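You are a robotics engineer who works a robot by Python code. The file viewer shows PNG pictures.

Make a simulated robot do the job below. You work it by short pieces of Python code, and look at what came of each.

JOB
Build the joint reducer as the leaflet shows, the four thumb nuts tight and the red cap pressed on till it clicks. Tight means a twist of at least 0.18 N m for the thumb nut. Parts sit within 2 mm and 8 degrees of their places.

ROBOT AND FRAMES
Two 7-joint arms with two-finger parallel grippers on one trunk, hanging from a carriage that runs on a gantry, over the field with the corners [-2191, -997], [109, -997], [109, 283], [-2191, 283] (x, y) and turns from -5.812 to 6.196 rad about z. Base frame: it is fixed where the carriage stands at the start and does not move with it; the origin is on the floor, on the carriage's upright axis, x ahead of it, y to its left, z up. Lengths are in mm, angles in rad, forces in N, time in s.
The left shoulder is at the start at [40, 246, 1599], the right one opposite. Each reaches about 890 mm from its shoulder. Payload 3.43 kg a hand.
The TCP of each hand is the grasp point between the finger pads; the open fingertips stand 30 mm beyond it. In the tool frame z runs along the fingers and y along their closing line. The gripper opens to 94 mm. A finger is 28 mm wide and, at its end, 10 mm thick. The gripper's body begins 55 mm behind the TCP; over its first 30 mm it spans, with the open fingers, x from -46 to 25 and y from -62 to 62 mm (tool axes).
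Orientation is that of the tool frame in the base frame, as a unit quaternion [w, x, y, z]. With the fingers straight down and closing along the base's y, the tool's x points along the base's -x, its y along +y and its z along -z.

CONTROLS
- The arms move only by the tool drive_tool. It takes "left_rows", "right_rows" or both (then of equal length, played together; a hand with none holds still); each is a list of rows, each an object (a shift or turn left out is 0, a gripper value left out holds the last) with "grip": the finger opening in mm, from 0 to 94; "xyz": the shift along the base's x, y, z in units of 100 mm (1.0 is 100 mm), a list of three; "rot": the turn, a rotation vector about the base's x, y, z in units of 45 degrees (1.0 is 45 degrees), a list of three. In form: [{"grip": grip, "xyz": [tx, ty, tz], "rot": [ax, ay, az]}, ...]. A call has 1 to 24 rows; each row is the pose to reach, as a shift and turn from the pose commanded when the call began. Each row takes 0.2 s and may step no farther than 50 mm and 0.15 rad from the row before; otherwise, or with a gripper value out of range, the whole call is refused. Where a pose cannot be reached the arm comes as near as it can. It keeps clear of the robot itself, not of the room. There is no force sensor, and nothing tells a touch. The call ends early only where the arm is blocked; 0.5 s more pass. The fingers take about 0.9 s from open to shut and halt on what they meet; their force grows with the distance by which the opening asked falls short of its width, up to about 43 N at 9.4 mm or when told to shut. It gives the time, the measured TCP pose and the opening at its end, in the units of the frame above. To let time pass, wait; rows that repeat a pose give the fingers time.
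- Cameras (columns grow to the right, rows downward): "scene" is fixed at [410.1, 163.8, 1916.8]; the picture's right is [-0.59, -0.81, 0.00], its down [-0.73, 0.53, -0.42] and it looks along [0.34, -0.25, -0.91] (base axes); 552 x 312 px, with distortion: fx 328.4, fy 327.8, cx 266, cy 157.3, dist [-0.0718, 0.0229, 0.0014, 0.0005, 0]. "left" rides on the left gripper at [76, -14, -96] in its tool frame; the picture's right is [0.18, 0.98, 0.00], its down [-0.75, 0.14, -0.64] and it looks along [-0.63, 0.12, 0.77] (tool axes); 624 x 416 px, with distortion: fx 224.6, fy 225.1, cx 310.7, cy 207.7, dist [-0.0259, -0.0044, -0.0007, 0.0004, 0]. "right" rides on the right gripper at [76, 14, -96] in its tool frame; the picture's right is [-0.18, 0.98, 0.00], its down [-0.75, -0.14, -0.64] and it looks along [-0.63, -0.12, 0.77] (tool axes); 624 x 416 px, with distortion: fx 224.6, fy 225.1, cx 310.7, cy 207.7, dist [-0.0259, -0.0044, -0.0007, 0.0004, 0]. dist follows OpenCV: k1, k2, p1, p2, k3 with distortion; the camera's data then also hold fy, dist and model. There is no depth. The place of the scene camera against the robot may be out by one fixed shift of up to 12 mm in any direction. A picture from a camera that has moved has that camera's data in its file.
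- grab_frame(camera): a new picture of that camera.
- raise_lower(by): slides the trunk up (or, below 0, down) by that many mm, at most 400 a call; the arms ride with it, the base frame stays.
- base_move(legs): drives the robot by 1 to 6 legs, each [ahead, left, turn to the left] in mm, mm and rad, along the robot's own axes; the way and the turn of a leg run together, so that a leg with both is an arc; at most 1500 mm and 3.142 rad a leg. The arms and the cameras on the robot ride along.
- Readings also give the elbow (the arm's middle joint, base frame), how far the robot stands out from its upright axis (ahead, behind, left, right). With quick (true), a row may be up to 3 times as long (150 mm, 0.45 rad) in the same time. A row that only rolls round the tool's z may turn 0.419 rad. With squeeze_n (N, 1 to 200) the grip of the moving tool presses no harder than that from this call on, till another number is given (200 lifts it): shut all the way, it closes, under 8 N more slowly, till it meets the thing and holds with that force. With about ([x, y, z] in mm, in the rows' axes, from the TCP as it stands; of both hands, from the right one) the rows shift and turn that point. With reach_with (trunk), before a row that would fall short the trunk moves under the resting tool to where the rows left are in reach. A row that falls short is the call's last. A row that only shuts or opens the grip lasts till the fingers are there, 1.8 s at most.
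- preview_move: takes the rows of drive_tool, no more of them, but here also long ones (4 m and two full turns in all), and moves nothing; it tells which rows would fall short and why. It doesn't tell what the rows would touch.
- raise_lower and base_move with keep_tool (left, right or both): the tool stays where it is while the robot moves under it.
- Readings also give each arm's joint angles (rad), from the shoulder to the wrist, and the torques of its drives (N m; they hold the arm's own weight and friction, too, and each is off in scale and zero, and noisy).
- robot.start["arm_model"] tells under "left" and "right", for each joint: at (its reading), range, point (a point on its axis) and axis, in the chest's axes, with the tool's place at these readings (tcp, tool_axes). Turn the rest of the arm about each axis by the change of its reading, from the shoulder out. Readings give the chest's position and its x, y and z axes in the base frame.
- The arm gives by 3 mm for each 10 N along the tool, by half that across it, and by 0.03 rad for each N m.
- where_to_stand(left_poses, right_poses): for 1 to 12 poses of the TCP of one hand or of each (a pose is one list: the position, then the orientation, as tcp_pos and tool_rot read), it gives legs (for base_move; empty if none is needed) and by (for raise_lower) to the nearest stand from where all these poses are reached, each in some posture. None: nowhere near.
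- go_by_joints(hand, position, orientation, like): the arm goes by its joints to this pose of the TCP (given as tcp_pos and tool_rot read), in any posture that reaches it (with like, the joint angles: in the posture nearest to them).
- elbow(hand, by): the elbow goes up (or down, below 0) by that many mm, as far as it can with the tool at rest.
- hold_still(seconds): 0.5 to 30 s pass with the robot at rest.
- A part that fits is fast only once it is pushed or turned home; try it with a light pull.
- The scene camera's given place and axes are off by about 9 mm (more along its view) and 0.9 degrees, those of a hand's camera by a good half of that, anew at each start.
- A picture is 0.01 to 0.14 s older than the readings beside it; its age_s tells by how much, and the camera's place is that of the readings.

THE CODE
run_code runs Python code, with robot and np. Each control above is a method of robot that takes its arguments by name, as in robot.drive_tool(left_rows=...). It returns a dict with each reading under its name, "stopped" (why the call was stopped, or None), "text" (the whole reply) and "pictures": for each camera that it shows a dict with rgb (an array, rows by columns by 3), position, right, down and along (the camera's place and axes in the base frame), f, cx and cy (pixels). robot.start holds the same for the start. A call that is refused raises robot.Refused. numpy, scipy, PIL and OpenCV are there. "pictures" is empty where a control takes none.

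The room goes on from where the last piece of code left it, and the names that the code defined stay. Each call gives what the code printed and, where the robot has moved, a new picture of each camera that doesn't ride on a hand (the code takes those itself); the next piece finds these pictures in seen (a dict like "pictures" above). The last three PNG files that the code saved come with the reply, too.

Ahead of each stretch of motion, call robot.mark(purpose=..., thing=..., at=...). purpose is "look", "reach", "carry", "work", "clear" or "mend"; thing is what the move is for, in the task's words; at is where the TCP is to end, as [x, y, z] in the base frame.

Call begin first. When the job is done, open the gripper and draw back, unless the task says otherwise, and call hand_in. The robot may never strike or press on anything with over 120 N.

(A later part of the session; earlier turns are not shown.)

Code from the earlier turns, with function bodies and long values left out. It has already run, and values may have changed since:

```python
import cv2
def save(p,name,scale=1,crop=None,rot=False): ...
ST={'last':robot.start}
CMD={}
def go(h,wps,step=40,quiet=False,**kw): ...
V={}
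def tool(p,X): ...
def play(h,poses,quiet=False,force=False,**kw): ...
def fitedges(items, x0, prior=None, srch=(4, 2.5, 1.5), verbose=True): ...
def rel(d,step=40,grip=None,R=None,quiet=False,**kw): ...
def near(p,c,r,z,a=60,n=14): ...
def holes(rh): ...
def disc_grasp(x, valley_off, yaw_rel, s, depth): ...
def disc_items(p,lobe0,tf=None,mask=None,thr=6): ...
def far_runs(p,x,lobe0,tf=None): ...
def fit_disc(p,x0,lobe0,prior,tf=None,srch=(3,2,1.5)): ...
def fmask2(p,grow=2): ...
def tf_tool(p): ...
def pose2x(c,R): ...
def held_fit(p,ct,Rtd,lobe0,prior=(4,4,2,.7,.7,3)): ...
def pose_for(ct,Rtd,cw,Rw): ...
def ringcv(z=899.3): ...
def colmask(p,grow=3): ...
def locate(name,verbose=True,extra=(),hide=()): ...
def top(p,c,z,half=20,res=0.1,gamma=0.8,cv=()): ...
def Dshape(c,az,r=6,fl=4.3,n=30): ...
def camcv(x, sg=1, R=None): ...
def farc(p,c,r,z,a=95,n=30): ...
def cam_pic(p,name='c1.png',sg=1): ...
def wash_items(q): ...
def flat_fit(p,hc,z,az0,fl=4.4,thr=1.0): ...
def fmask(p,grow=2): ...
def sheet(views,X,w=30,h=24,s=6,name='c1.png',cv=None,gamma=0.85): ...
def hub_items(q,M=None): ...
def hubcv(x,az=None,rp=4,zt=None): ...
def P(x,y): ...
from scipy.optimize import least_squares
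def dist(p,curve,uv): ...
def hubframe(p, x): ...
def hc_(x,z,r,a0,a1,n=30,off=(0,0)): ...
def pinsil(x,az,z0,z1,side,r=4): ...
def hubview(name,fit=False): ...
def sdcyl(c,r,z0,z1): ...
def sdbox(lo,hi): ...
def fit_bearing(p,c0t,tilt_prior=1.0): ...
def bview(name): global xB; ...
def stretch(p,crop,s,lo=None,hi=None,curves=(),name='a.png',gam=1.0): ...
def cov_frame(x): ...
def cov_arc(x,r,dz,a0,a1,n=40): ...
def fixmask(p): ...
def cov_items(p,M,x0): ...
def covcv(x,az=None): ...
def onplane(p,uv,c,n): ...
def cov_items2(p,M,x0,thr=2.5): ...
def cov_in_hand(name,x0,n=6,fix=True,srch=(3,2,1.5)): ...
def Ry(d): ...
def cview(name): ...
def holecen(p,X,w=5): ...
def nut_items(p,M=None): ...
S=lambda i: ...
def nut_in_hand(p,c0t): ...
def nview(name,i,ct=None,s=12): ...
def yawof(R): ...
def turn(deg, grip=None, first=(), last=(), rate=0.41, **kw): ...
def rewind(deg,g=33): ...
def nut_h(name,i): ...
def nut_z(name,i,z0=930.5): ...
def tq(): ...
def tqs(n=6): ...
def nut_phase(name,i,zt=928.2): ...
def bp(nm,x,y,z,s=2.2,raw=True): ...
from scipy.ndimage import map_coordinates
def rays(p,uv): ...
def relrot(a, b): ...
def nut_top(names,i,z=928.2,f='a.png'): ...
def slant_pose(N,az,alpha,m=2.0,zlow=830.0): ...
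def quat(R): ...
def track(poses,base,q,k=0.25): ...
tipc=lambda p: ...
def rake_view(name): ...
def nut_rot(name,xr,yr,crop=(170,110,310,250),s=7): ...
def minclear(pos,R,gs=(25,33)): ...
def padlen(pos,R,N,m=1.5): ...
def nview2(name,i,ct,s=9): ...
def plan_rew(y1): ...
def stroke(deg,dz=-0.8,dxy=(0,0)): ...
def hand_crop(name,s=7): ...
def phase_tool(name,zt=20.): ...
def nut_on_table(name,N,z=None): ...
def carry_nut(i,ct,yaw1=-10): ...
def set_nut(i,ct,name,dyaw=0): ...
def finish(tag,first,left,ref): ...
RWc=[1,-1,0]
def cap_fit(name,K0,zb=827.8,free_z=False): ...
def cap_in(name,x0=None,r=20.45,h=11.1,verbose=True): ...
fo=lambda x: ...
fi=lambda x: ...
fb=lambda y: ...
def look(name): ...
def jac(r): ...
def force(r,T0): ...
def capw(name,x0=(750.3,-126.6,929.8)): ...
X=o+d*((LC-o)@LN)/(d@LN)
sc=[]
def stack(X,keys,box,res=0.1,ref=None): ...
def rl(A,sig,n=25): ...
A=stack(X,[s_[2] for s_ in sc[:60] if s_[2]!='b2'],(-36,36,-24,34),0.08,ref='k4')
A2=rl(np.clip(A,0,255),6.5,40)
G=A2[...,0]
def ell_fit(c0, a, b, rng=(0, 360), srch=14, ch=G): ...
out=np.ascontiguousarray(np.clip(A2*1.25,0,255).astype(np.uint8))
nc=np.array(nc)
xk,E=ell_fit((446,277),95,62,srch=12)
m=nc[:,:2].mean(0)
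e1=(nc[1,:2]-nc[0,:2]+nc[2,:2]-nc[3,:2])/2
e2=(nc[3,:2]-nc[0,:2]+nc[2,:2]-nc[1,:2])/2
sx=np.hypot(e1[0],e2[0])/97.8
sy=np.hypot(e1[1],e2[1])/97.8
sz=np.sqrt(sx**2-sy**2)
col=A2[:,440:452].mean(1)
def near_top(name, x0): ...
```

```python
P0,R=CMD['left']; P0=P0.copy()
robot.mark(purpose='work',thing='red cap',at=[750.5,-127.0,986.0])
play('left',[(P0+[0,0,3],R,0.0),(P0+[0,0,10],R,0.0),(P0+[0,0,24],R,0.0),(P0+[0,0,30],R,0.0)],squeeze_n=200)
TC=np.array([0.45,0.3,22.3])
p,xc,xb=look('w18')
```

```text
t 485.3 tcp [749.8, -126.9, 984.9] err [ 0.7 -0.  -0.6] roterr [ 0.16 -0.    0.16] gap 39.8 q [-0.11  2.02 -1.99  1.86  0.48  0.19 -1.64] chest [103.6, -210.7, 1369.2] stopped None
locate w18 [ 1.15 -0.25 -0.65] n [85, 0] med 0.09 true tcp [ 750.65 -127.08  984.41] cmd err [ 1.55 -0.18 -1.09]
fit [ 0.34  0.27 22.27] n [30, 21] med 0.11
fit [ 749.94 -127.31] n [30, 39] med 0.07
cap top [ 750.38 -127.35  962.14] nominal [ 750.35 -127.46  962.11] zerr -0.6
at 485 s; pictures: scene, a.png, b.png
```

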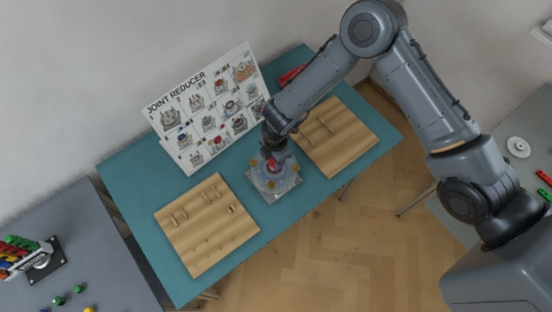

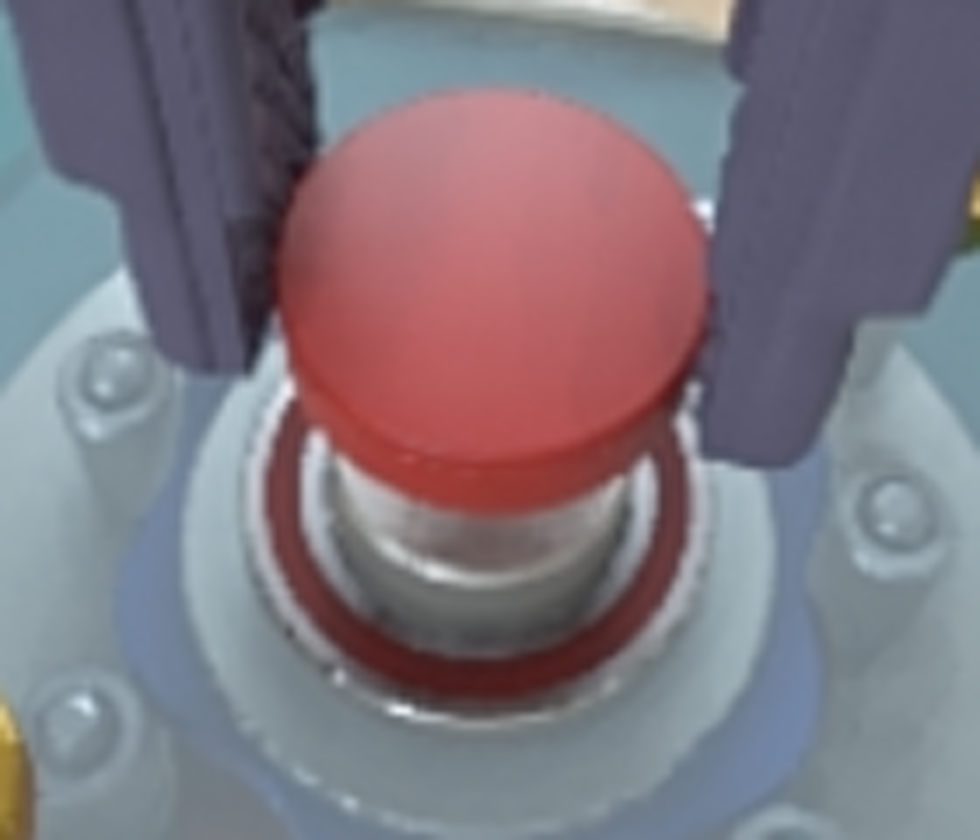

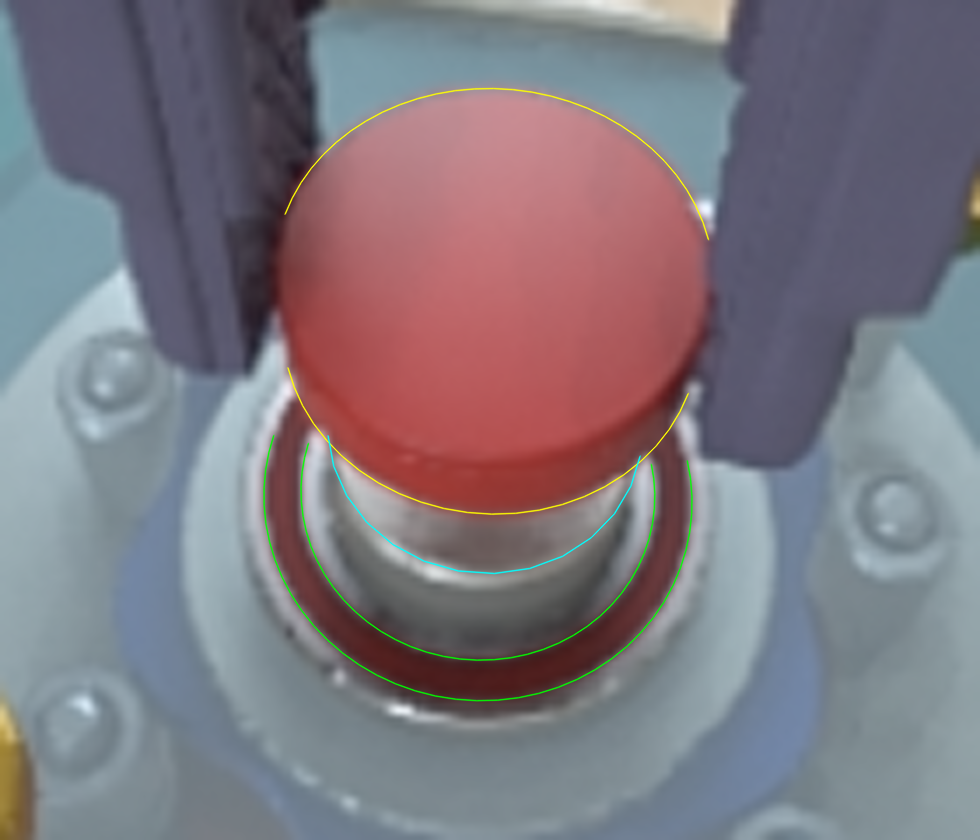

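```python
P0,R=CMD['left']; P0=P0.copy()
robot.mark(purpose='work',thing='red cap',at=[750.3,-127.2,952.0])
Q=np.array([P0[0]-0.2,P0[1]-0.5,963.5])
play('left',[(np.r_[Q[:2],977],R,None),(np.r_[Q[:2],967],R,None),(Q,R,None)])
p,xc,xb=look('w19')
```

```text
t 486.1 tcp [749.7, -127.5, 962.9] err [ 0.8 -0.1 -0.6] roterr [ 0.16 -0.    0.16] gap 39.8 q [-0.09  1.96 -1.98  1.82  0.48  0.17 -1.63] chest [103.6, -210.6, 1369.2] stopped None
locate w19 [ 0.75 -0.86 -0.15] n [99, 0] med 0.13 true tcp [ 750.49 -128.26  963.15] cmd err [ 1.59 -0.86 -0.35]
fit [ 0.36  0.32 22.49] n [30, 21] med 0.08
fit [ 749.8  -127.41] n [18, 30] med 0.1
cap top [ 750.18 -128.56  940.66] nominal [ 750.2  -128.65  940.85] zerr -0.6
at 486 s; pictures: scene, a.png, b.png
```

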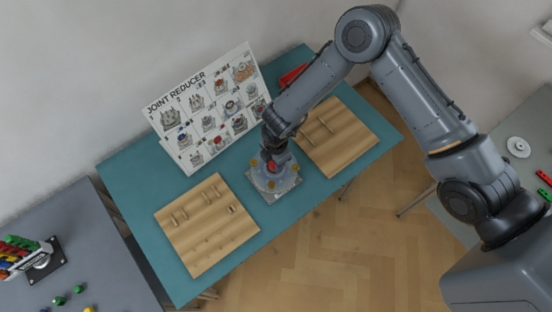

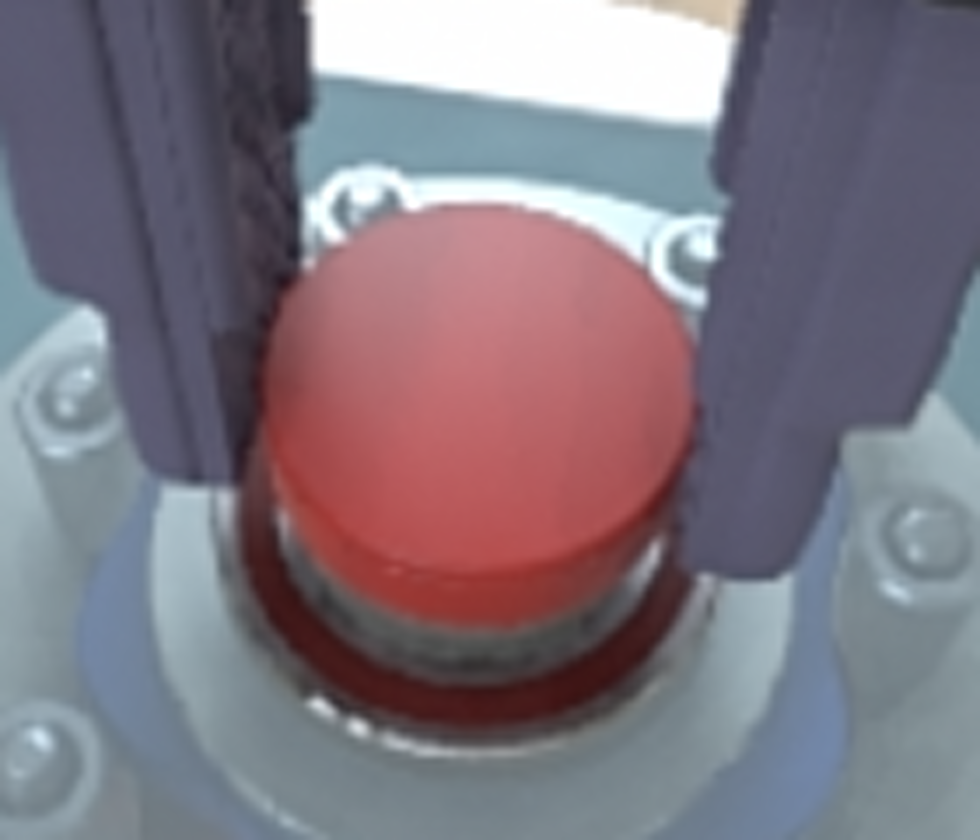

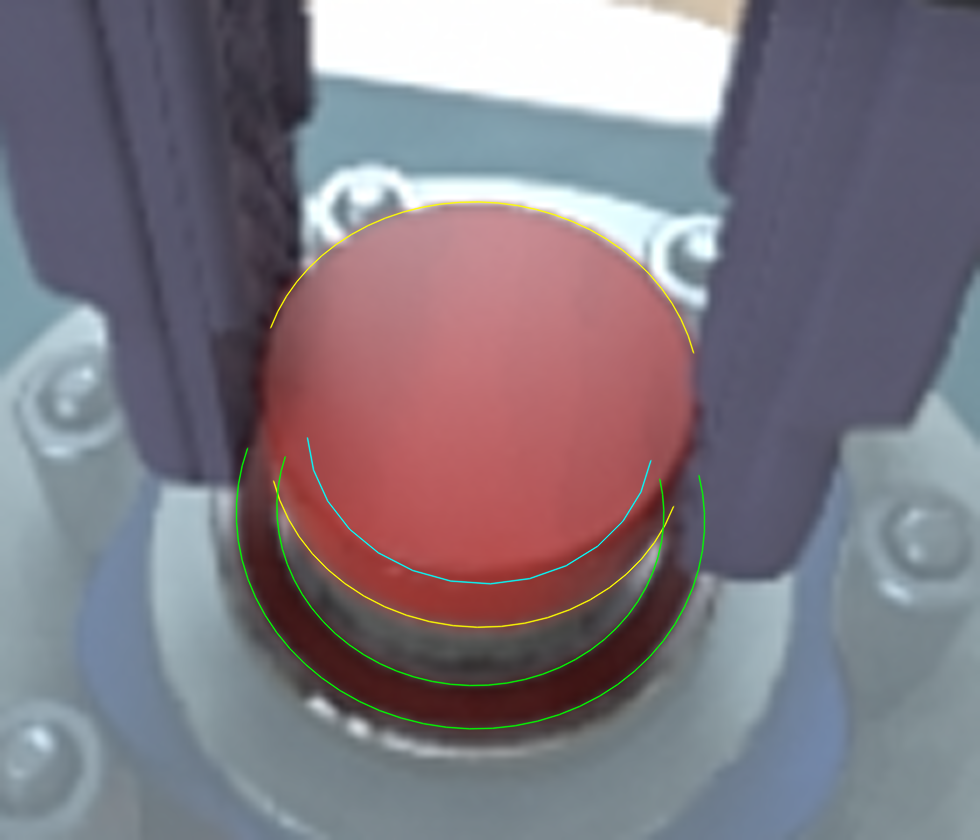

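```python
rel([-0.1,1.1,-0.5],step=3)
p,xc,xb=look('w20'); T3=np.array(ST['last']['left_joint torques'])
```

```text
t 486.6 tcp [749.0, -126.3, 963.6] err [0.2 0.  0.6] roterr [ 0.16 -0.    0.16] gap 39.8 q [-0.09  1.96 -1.99  1.82  0.48  0.16 -1.63] chest [103.7, -210.6, 1369.2] stopped None
locate w20 [ 0.86 -1.63 -1.33] n [104, 0] med 0.13 true tcp [ 750.54 -127.98  962.51] cmd err [ 1.74 -1.68 -0.49]
fit [ 0.4   0.3  22.42] n [29, 21] med 0.06
fit [ 749.92 -127.39] n [20, 30] med 0.07
cap top [ 750.25 -128.32  940.09] nominal [ 750.24 -128.38  940.21] zerr 0.6
at 487 s; pictures: scene, a.png, b.png
```

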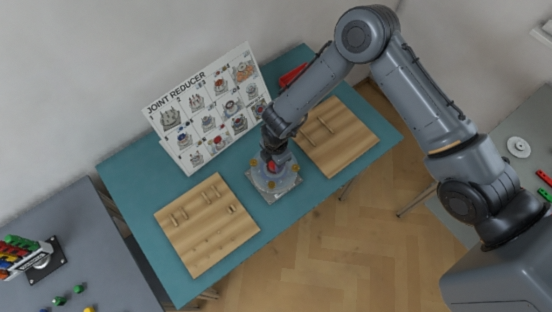

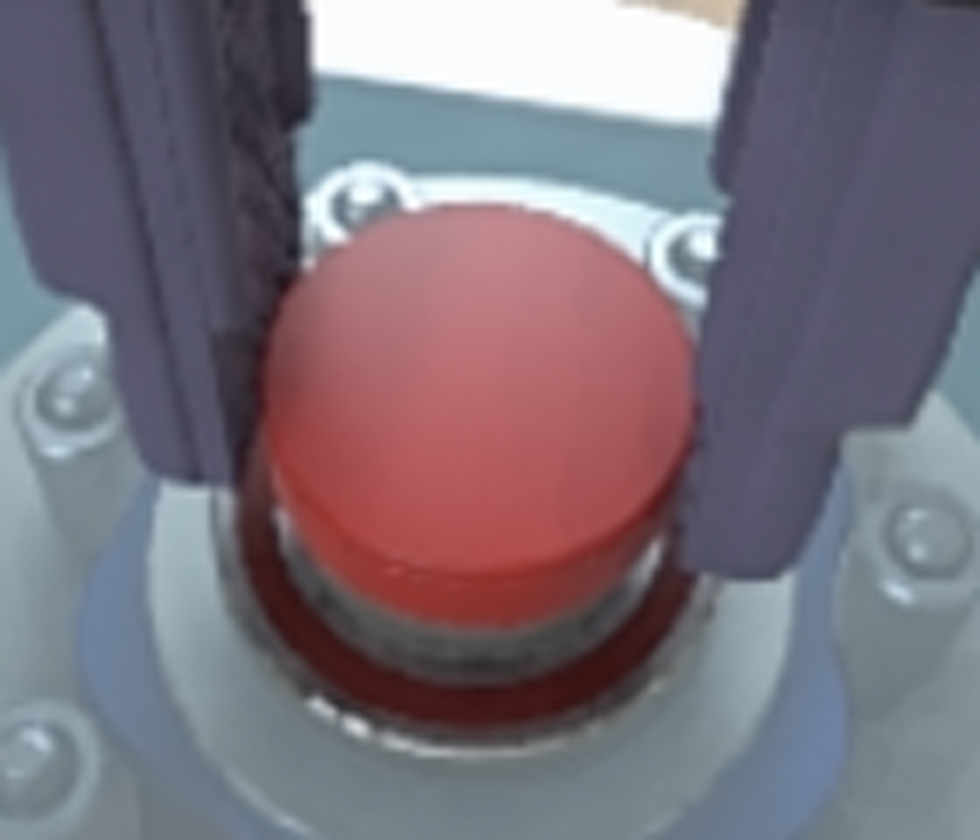

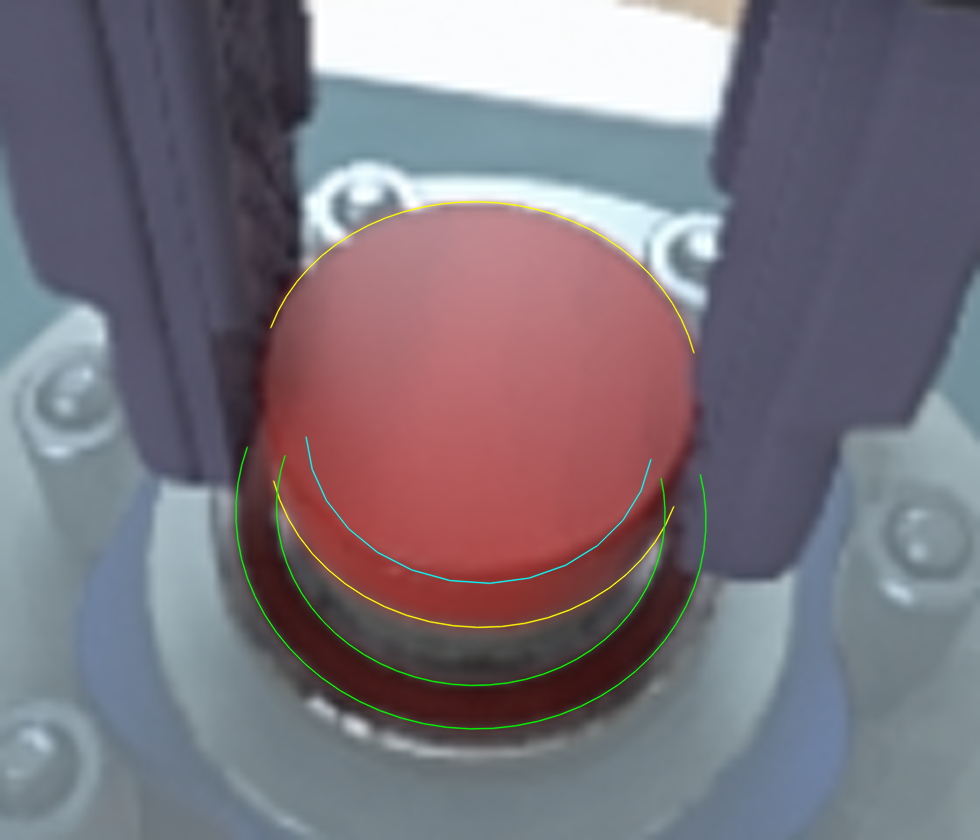

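```python
rel([-0.1,0.9,-0.6],step=3)
p,xc,xb=look('w21'); T3=np.array(ST['last']['left_joint torques'])
```

```text
t 486.9 tcp [749.1, -126.4, 963.5] err [ 0.4 -1.   1.1] roterr [ 0.16 -0.    0.16] gap 39.8 q [-0.09  1.96 -1.99  1.82  0.48  0.16 -1.63] chest [103.7, -210.7, 1369.2] stopped None
locate w21 [ 0.75 -0.7  -1.39] n [102, 0] med 0.17 true tcp [ 750.48 -127.15  962.35] cmd err [ 1.78 -1.75 -0.05]
fit [ 0.37  0.32 22.44] n [30, 22] med 0.08
fit [ 749.92 -127.34] n [19, 33] med 0.11
cap top [ 750.17 -127.47  939.91] nominal [ 750.19 -127.55  940.05] zerr 1.1
at 487 s; pictures: scene, a.png, b.png
```

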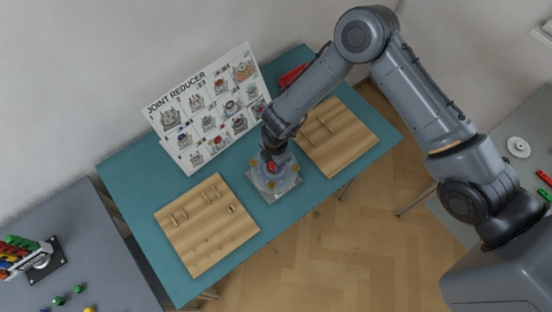

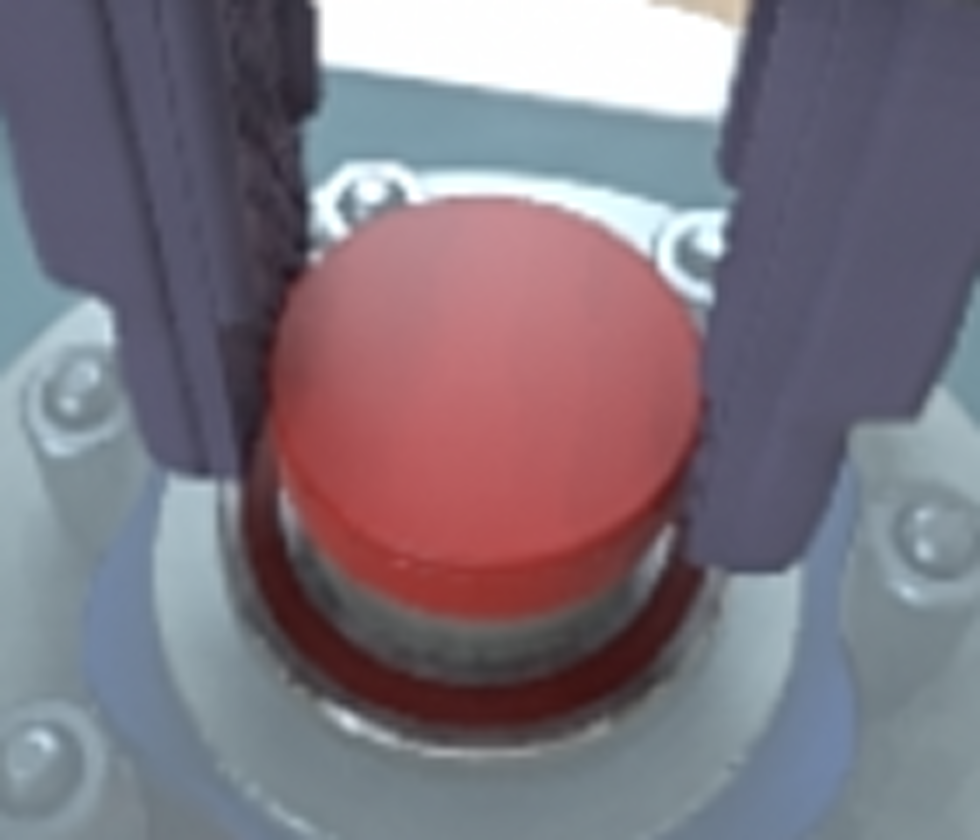

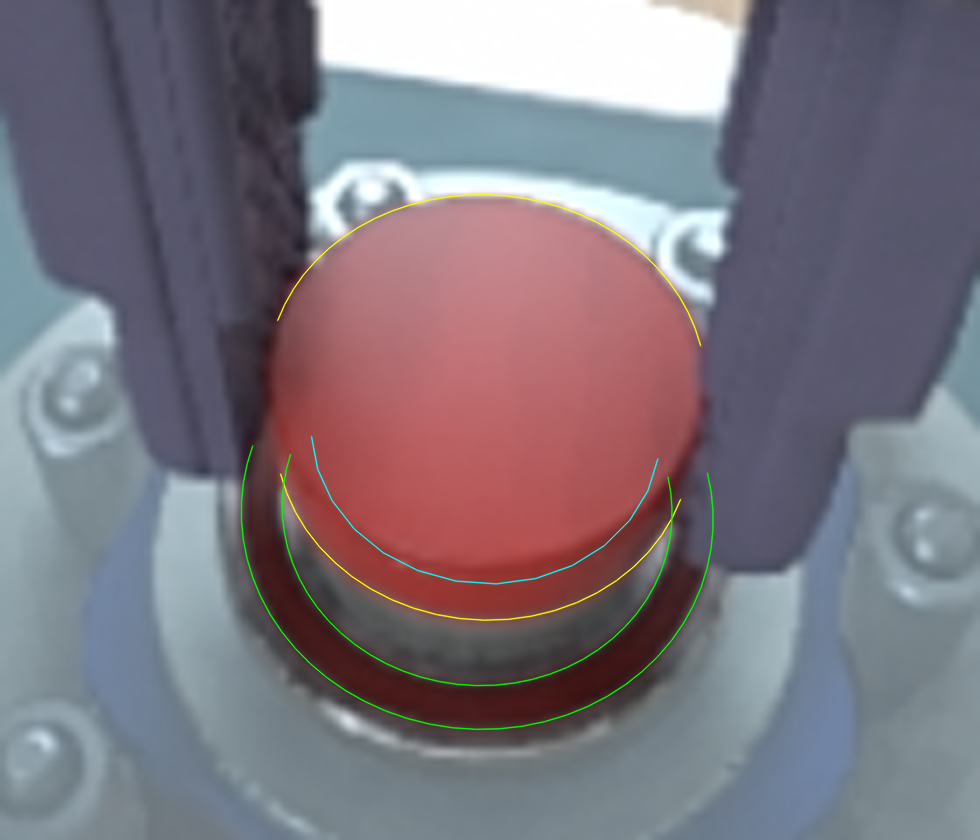

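```python
import io,contextlib
LOG=[]
def meas(name):
    with contextlib.redirect_stdout(io.StringIO()):
        p,xc,xb=look(name)
    z=near_top(name,(0.45,0.33,xc[2])); F=force(ST['last'],T3)[0]
    print(name,'cmd z',round(CMD['left'][0][2],1),'tcp',np.round(p['tt'],2),'inhand',np.round(z,2),'cap top',np.round(p['tt'][2]-z[[0,2]],2),'cap xy',np.round(tool(p,xc)[:2],2),'seal',np.round(xb,2),'F',np.round(F,1))
    return p
P0,R=CMD['left']; P0=P0.copy()
for i,(z,dx) in enumerate([(953.5,0),(950.5,-.1),(947.5,-.5),(943.5,-1.0)]):
    go('left',[([P0[0]+dx,P0[1],z],None,None,3.2)],quiet=True); meas('x%d'%i)
```

```text
x0 cmd z 953.5 tcp [ 751.9  -125.78  959.74] inhand [22.72 20.37 22.3 ] cap top [937.02 937.44] cap xy [ 751.26 -126.05] seal [ 750.15 -127.4 ] F [  4.4   1.3 -14.6]
x1 cmd z 950.5 tcp [ 750.63 -126.79  953.15] inhand [23.   24.26 21.86] cap top [930.16 931.29] cap xy [ 750.08 -126.49] seal [ 749.91 -127.51] F [ 2.   0.9 -6.3]
x2 cmd z 947.5 tcp [ 751.15 -125.87  952.15] inhand [22.86 24.34 21.87] cap top [929.29 930.29] cap xy [ 750.67 -125.58] seal [ 750.28 -126.59] F [ 1.3  0.6 -9.6]
x3 cmd z 943.5 tcp [ 751.47 -125.95  951.64] inhand [22.09 19.9  21.94] cap top [929.55 929.7 ] cap xy [ 750.95 -126.19] seal [ 750.82 -126.56] F [  5.6   2.8 -21.6]
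at 489 s; pictures: scene, a.png, b.png
```

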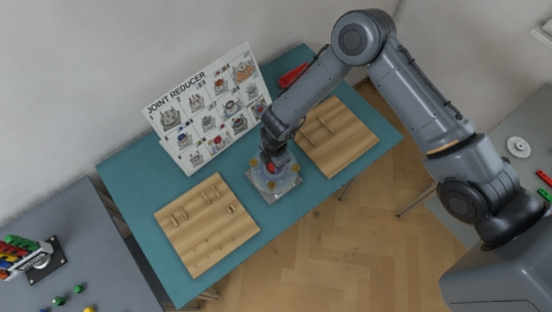

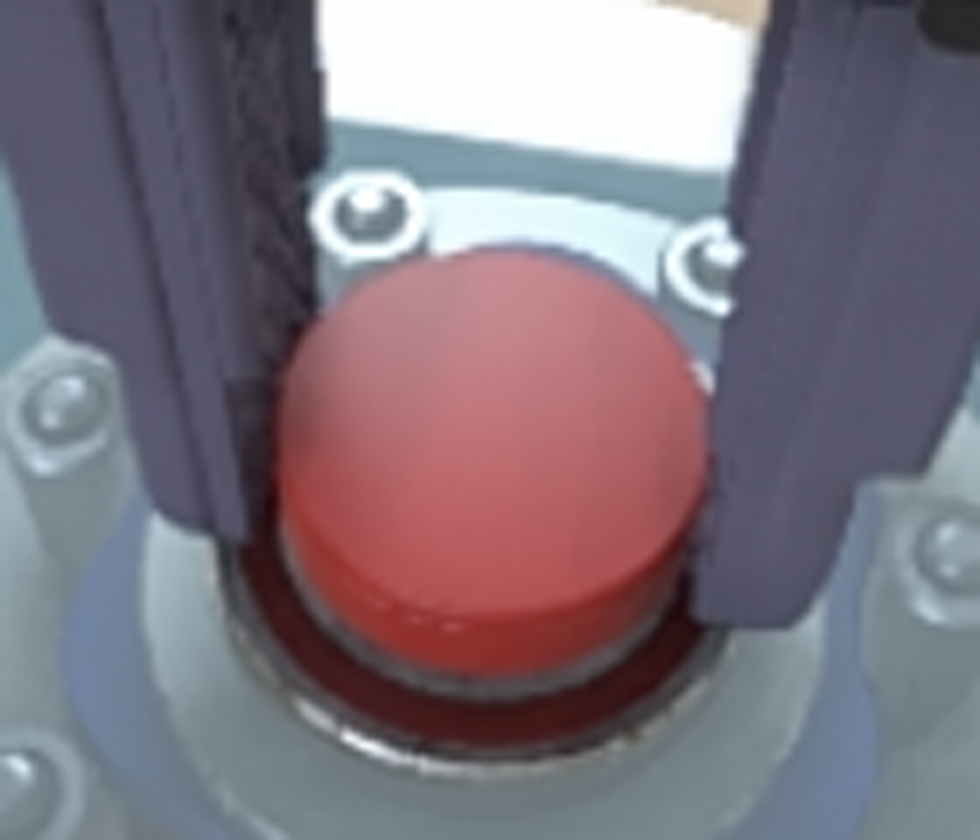

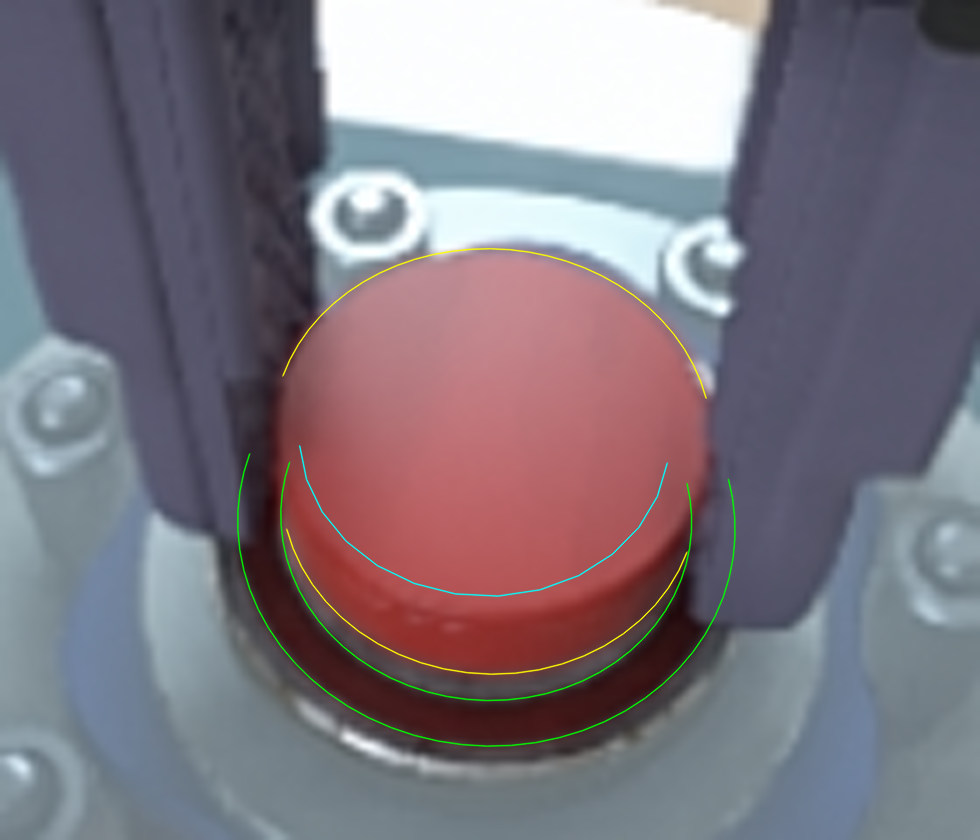

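```python
go('left',[([P0[0]-1.3,P0[1]-0.3,940.5],None,None,3.2)],quiet=True); meas('x4')
go('left',[([P0[0]-0.3,P0[1]-0.8,950.3],None,None,3.5)],quiet=True); meas('x5')
```

```text
x4 cmd z 940.5 tcp [ 751.38 -125.98  951.29] inhand [21.63 19.98 21.63] cap top [929.65 929.66] cap xy [ 750.81 -126.45] seal [ 750.65 -126.65] F [  6.6   2.4 -27.2]
x5 cmd z 950.3 tcp [ 750.88 -126.61  950.86] inhand [21.21 19.99 21.43] cap top [929.64 929.43] cap xy [ 750.5  -127.11] seal [ 750.32 -127.23] F [0.1 0.1 2. ]
at 491 s; pictures: scene, a.png, b.png
```

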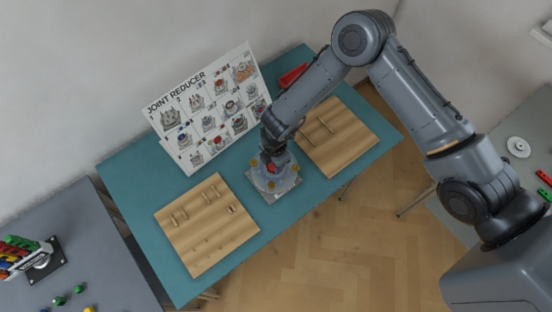

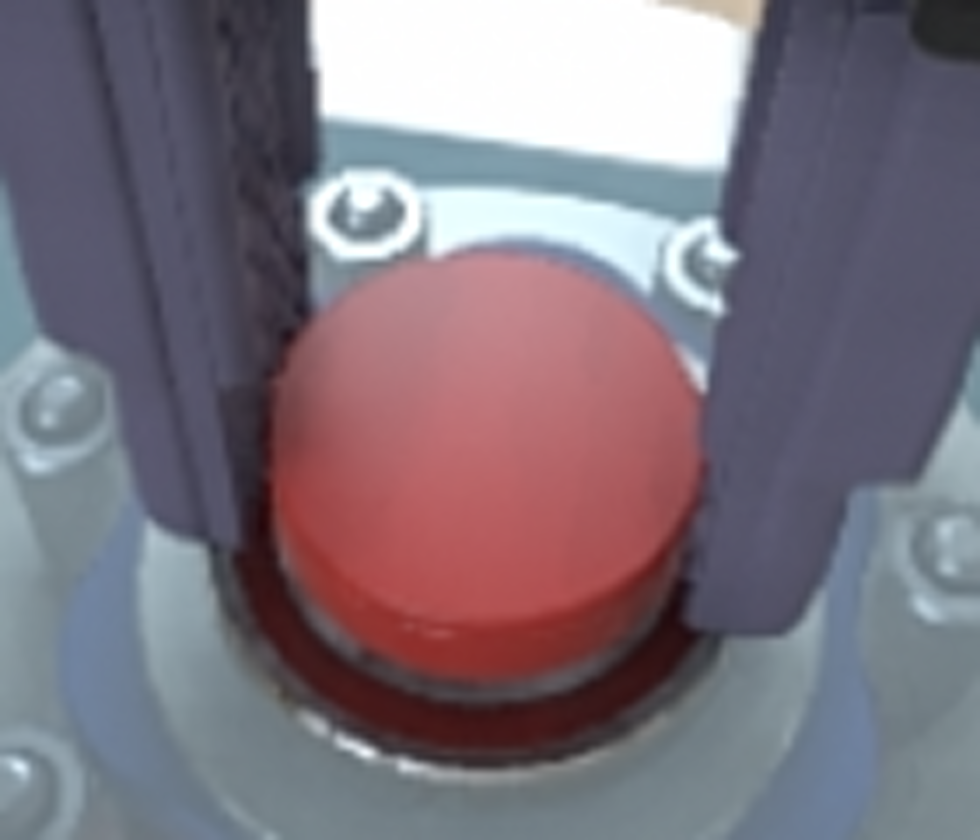

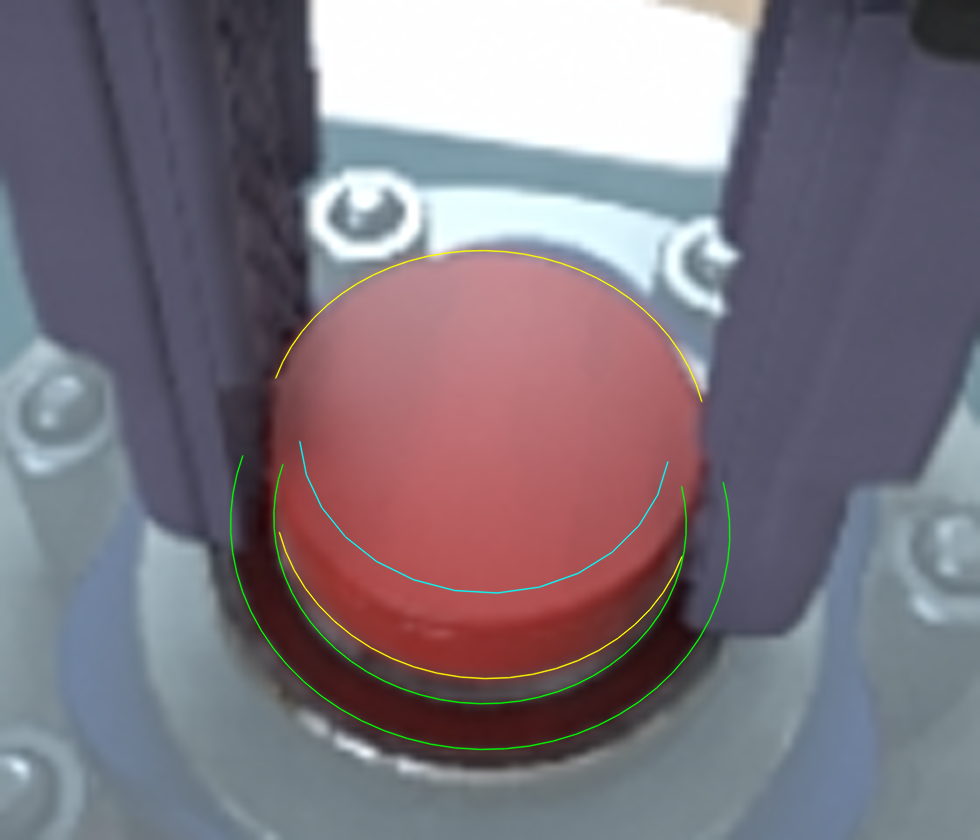

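```python
P1,R=CMD['left']; P1=P1.copy()
robot.mark(purpose='work',thing='red cap',at=[750.8,-126.6,954.0])
r=play('left',[(P1,R,0.0)],squeeze_n=4); meas('x6')
go('left',[(P1+[0,0,2.5],None,None,1.3)],quiet=True); print(ST['last']['left_finger_gap']); meas('x7')
```

```text
t 491.4 tcp [750.5, -126.5, 951.8] err [ 2.1 -0.3  1.5] roterr [0.08 0.08 0.16] gap 40.0 q [-0.09  1.92 -1.99  1.8   0.48  0.15 -1.62] chest [103.1, -209.8, 1370.4] stopped None
x6 cmd z 950.3 tcp [ 750.85 -126.67  950.89] inhand [21.21 20.02 21.47] cap top [929.68 929.41] cap xy [ 750.43 -127.16] seal [ 750.27 -127.27] F [ 0.1  0.5 -0.3]
40.1
x7 cmd z 952.8 tcp [ 749.98 -126.35  951.75] inhand [21.28 20.01 21.44] cap top [930.47 930.31] cap xy [ 749.59 -126.78] seal [ 749.38 -126.66] F [-1.4 -0.1  4.1]
at 492 s; pictures: scene, a.png, b.png
```

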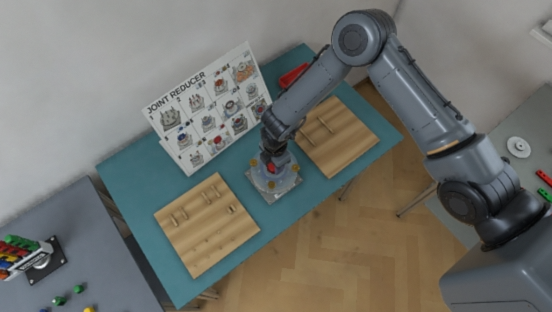

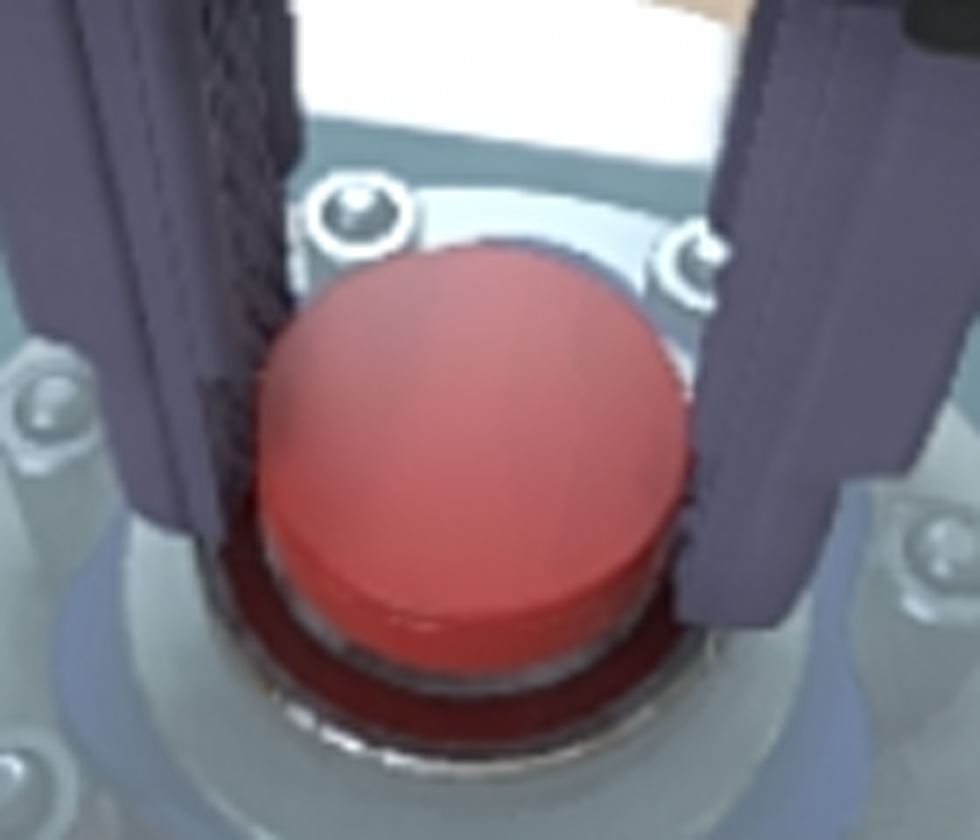

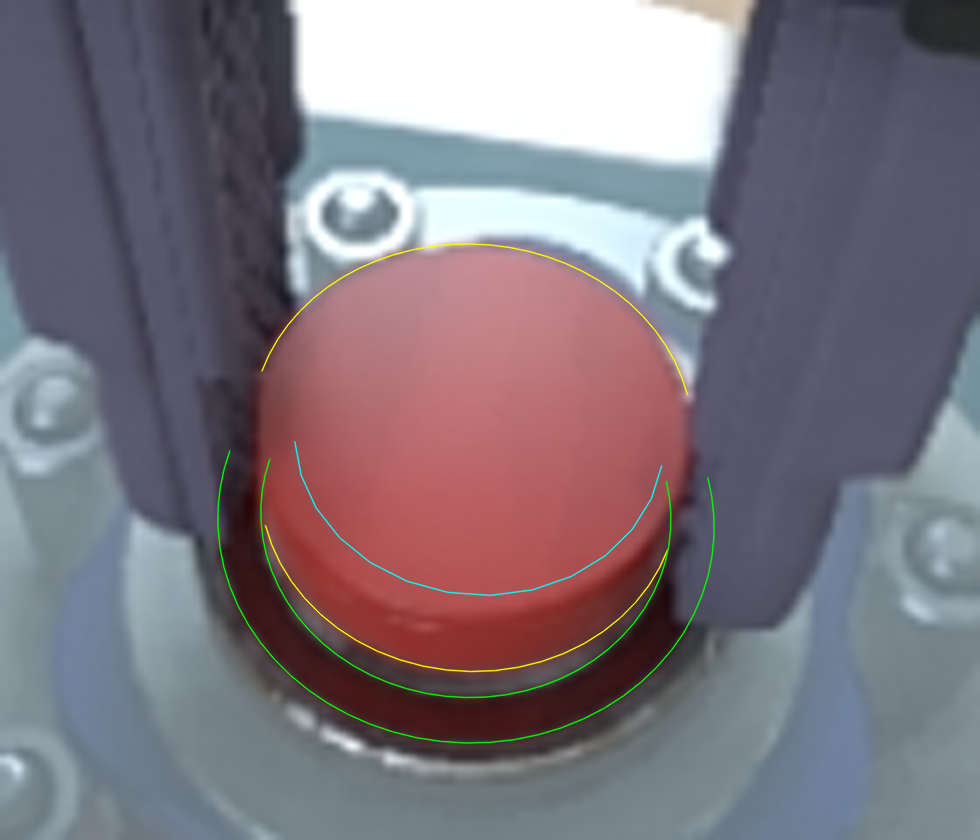

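```python
def hubfit(n):
    q=V[n]; M=fmask(q,2)
    ff=lambda x:near(q,x,35.4,x[2],100,70)
    x=fitedges([(q,ff,dict(thr=4,sign=-1,mask=M))],[750.2,-127.3,904.5],prior=[9,9,9],srch=(4,2.5,1.5),verbose=False)
    ff2=lambda x:near(q,x,35.4,904.5,100,70)
    y=fitedges([(q,ff2,dict(thr=4,sign=-1,mask=M))],[750.2,-127.3],prior=[9,9],srch=(4,2.5,1.5),verbose=False)
    print(n,'flange',np.round(x,2),'at 904.5',np.round(y,2))
for n in ['w7','w9','w10','w16','w17','w18','x4','x5','x6','x7']: hubfit(n)
go('left',[(P1+[0.5,-0.2,4.5],None,None,1.3)],quiet=True); print(ST['last']['left_finger_gap']); meas('x8'); hubfit('x8')
```

```text
w7 flange [ 750.3  -127.49  904.35] at 904.5 [ 750.3  -127.53]
w9 flange [ 750.52 -127.46  904.66] at 904.5 [ 750.51 -127.43]
w10 flange [ 750.05 -127.75  904.21] at 904.5 [ 750.06 -127.82]
w16 flange [ 750.76 -128.33  904.44] at 904.5 [ 750.76 -128.34]
w17 flange [ 750.31 -128.53  904.03] at 904.5 [ 750.34 -128.64]
w18 flange [ 750.31 -128.56  904.63] at 904.5 [ 750.31 -128.53]
x4 flange [ 751.07 -128.28  905.17] at 904.5 [ 751.05 -128.12]
x5 flange [ 750.84 -128.59  904.6 ] at 904.5 [ 750.84 -128.57]
x6 flange [ 750.84 -128.62  904.61] at 904.5 [ 750.84 -128.59]
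x7 flange [ 749.97 -128.38  905.62] at 904.5 [ 749.94 -128.13]
40.1
x8 cmd z 954.8 tcp [ 750.13 -125.87  953.21] inhand [21.48 20.14 21.6 ] cap top [931.73 931.62] cap xy [ 749.72 -126.35] seal [ 750.84 -127.19] F [1.1 0.3 6.4]
x8 flange [ 750.18 -127.07  908.82] at 904.5 [ 750.82 -126.39]
at 493 s; pictures: scene, a.png, b.png
```

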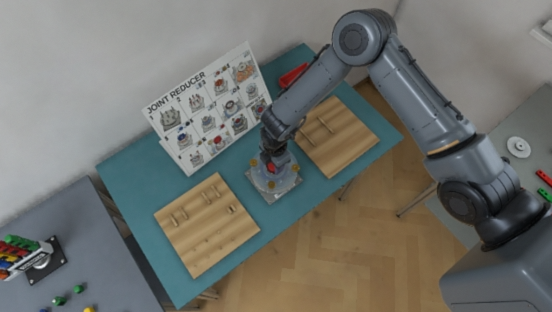

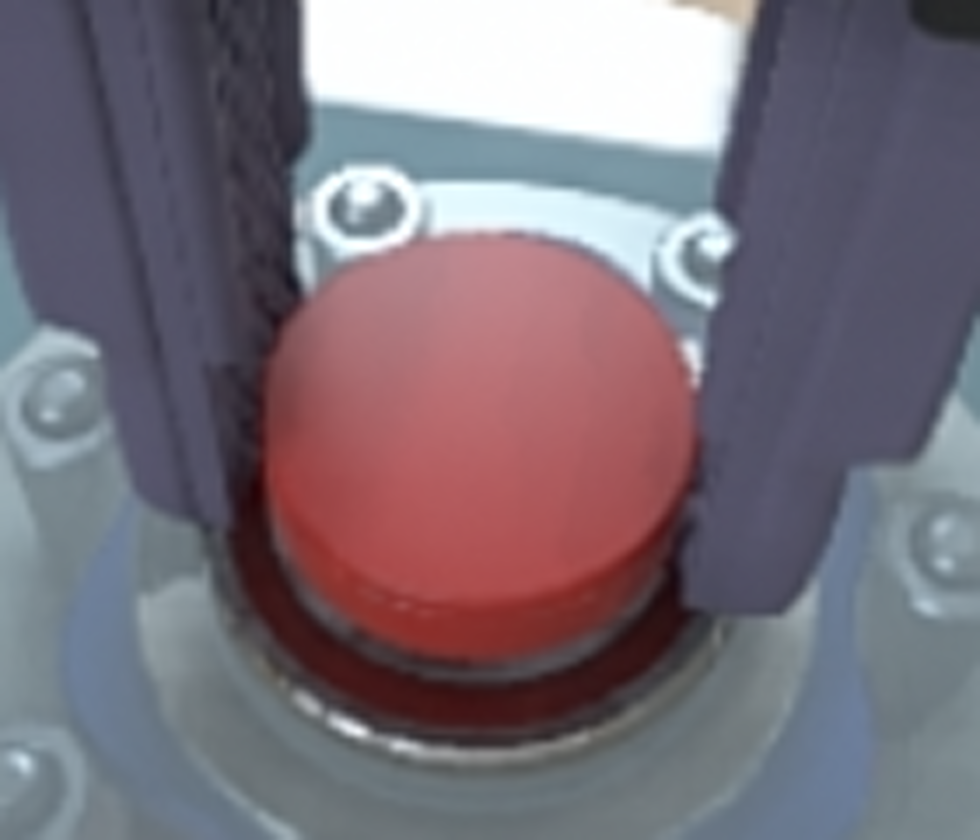

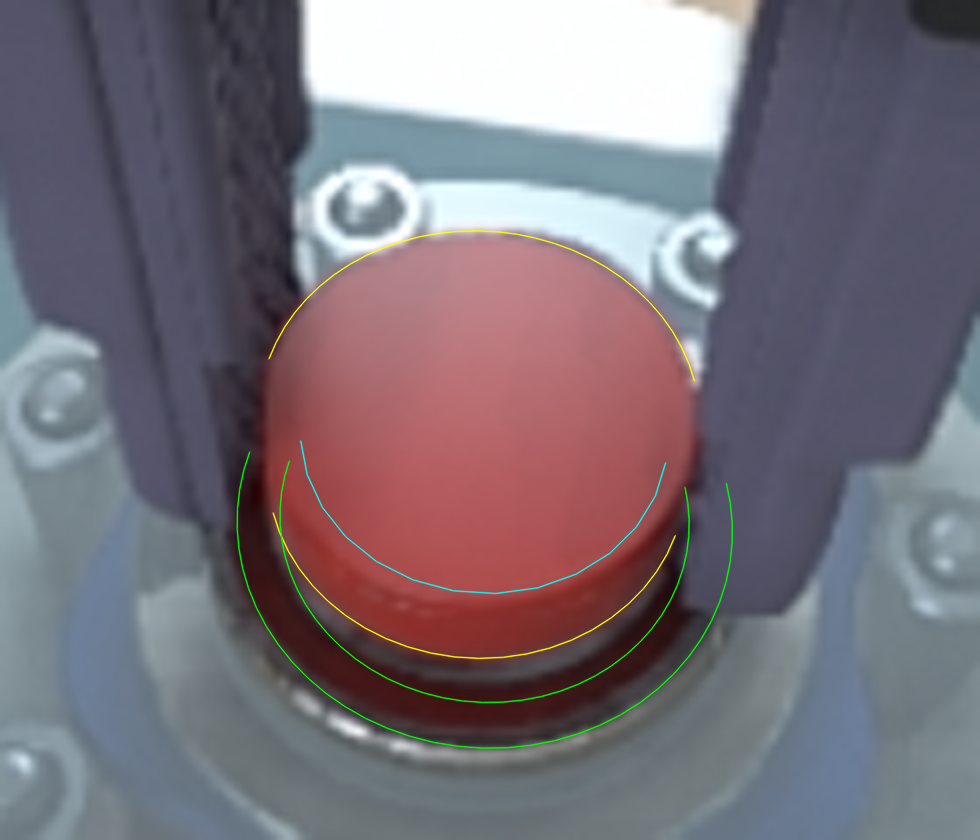

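```python
robot.mark(purpose='work',thing='red cap',at=[750.7,-126.7,950.8])
go('left',[(P1+[0.1,-0.3,-1.3],None,None,2.0)],quiet=True); print(ST['last']['left_finger_gap']); meas('x9'); hubfit('x9')
```

```text
40.1
x9 cmd z 949.0 tcp [ 750.78 -125.85  951.03] inhand [21.31 20.02 21.58] cap top [929.73 929.45] cap xy [ 750.39 -126.41] seal [ 750.21 -126.51] F [ 0.5  1.6 -4.9]
x9 flange [ 750.77 -127.93  904.81] at 904.5 [ 750.76 -127.87]
at 493 s; pictures: scene, a.png, b.png
```

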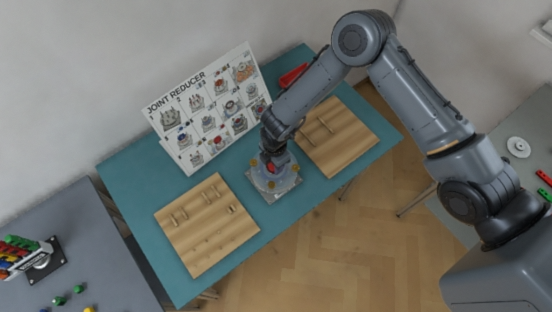

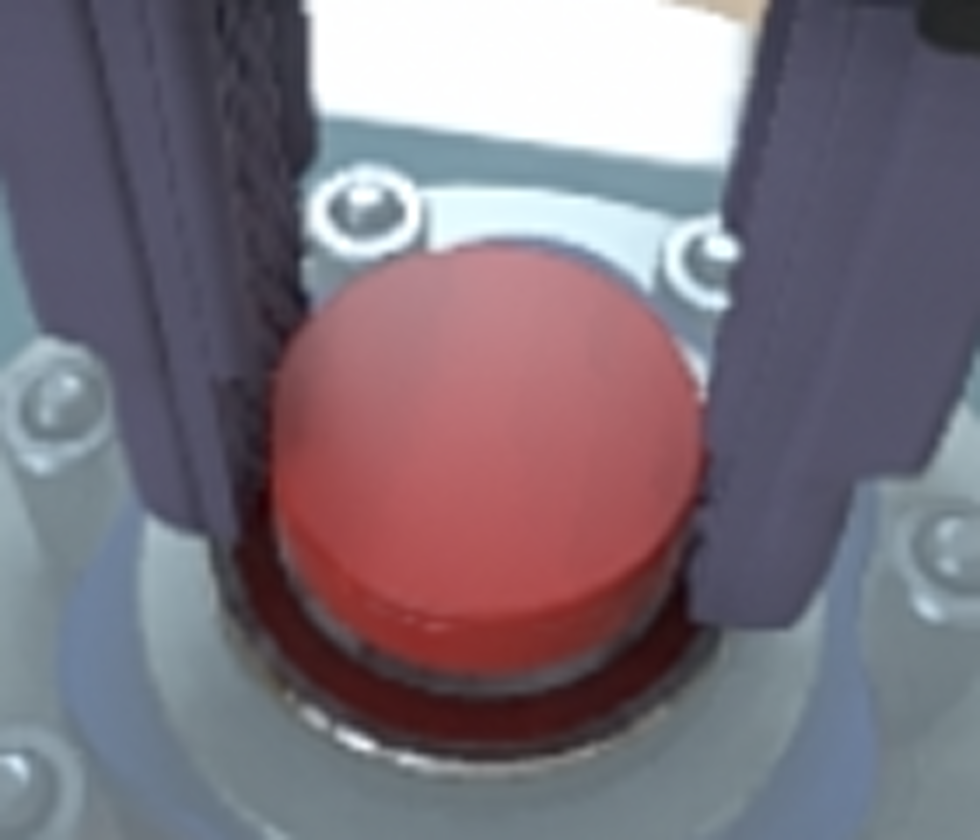

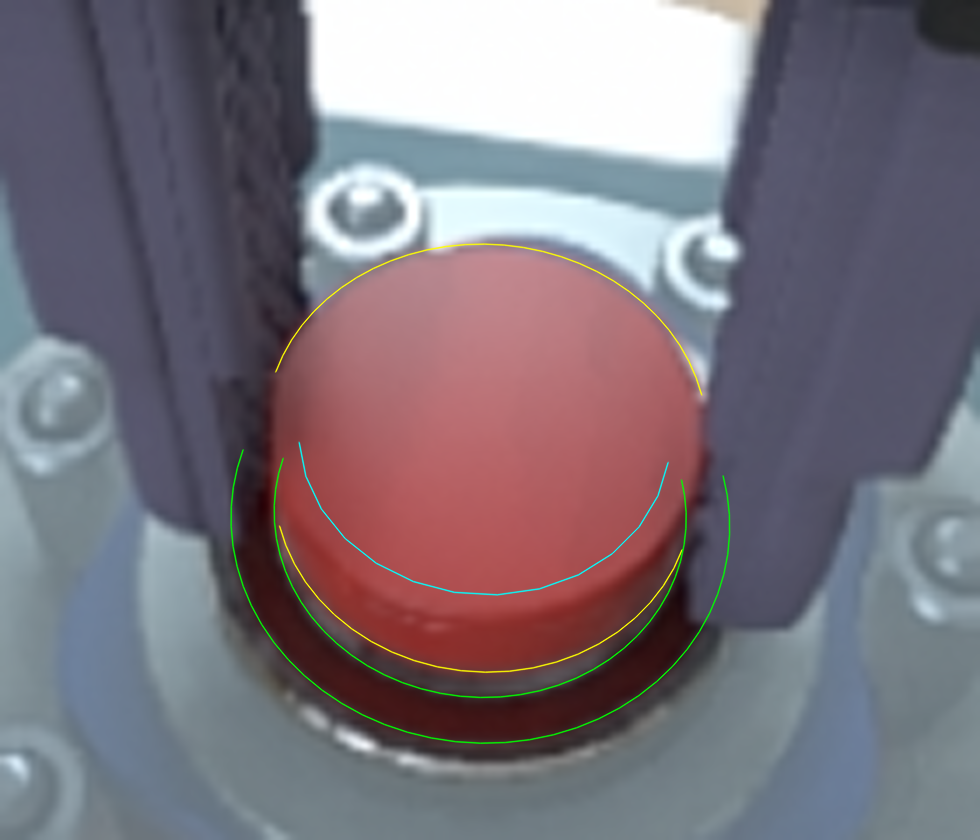

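```python
robot.mark(purpose='work',thing='red cap',at=[750.5,-126.6,953.3])
Q=P1+[0.7,-0.5,6.3]
play('left',[(P1+[0.3,-0.4,1.0],R,0.0),(P1+[0.5,-0.5,3.0],R,0.0),(P1+[0.6,-0.5,4.8],R,0.0),(Q,R,0.0)],squeeze_n=20); meas('x10'); hubfit('x10')
```

```text
t 494.7 tcp [751.0, -123.7, 955.5] err [ 1.9  3.  -1.1] roterr [0.08 0.08 0.16] gap 39.8 q [-0.1   1.94 -1.99  1.8   0.49  0.16 -1.62] chest [101.7, -211.3, 1369.5] stopped None
x10 cmd z 956.6 tcp [ 751.42 -125.75  956.56] inhand [21.66 20.09 21.81] cap top [934.9  934.75] cap xy [ 751.06 -126.37] seal [ 750.48 -126.71] F [0.2 0.2 1. ]
x10 flange [ 750.9  -127.84  904.06] at 904.5 [ 750.91 -127.94]
at 495 s; pictures: scene, a.png, b.png
```

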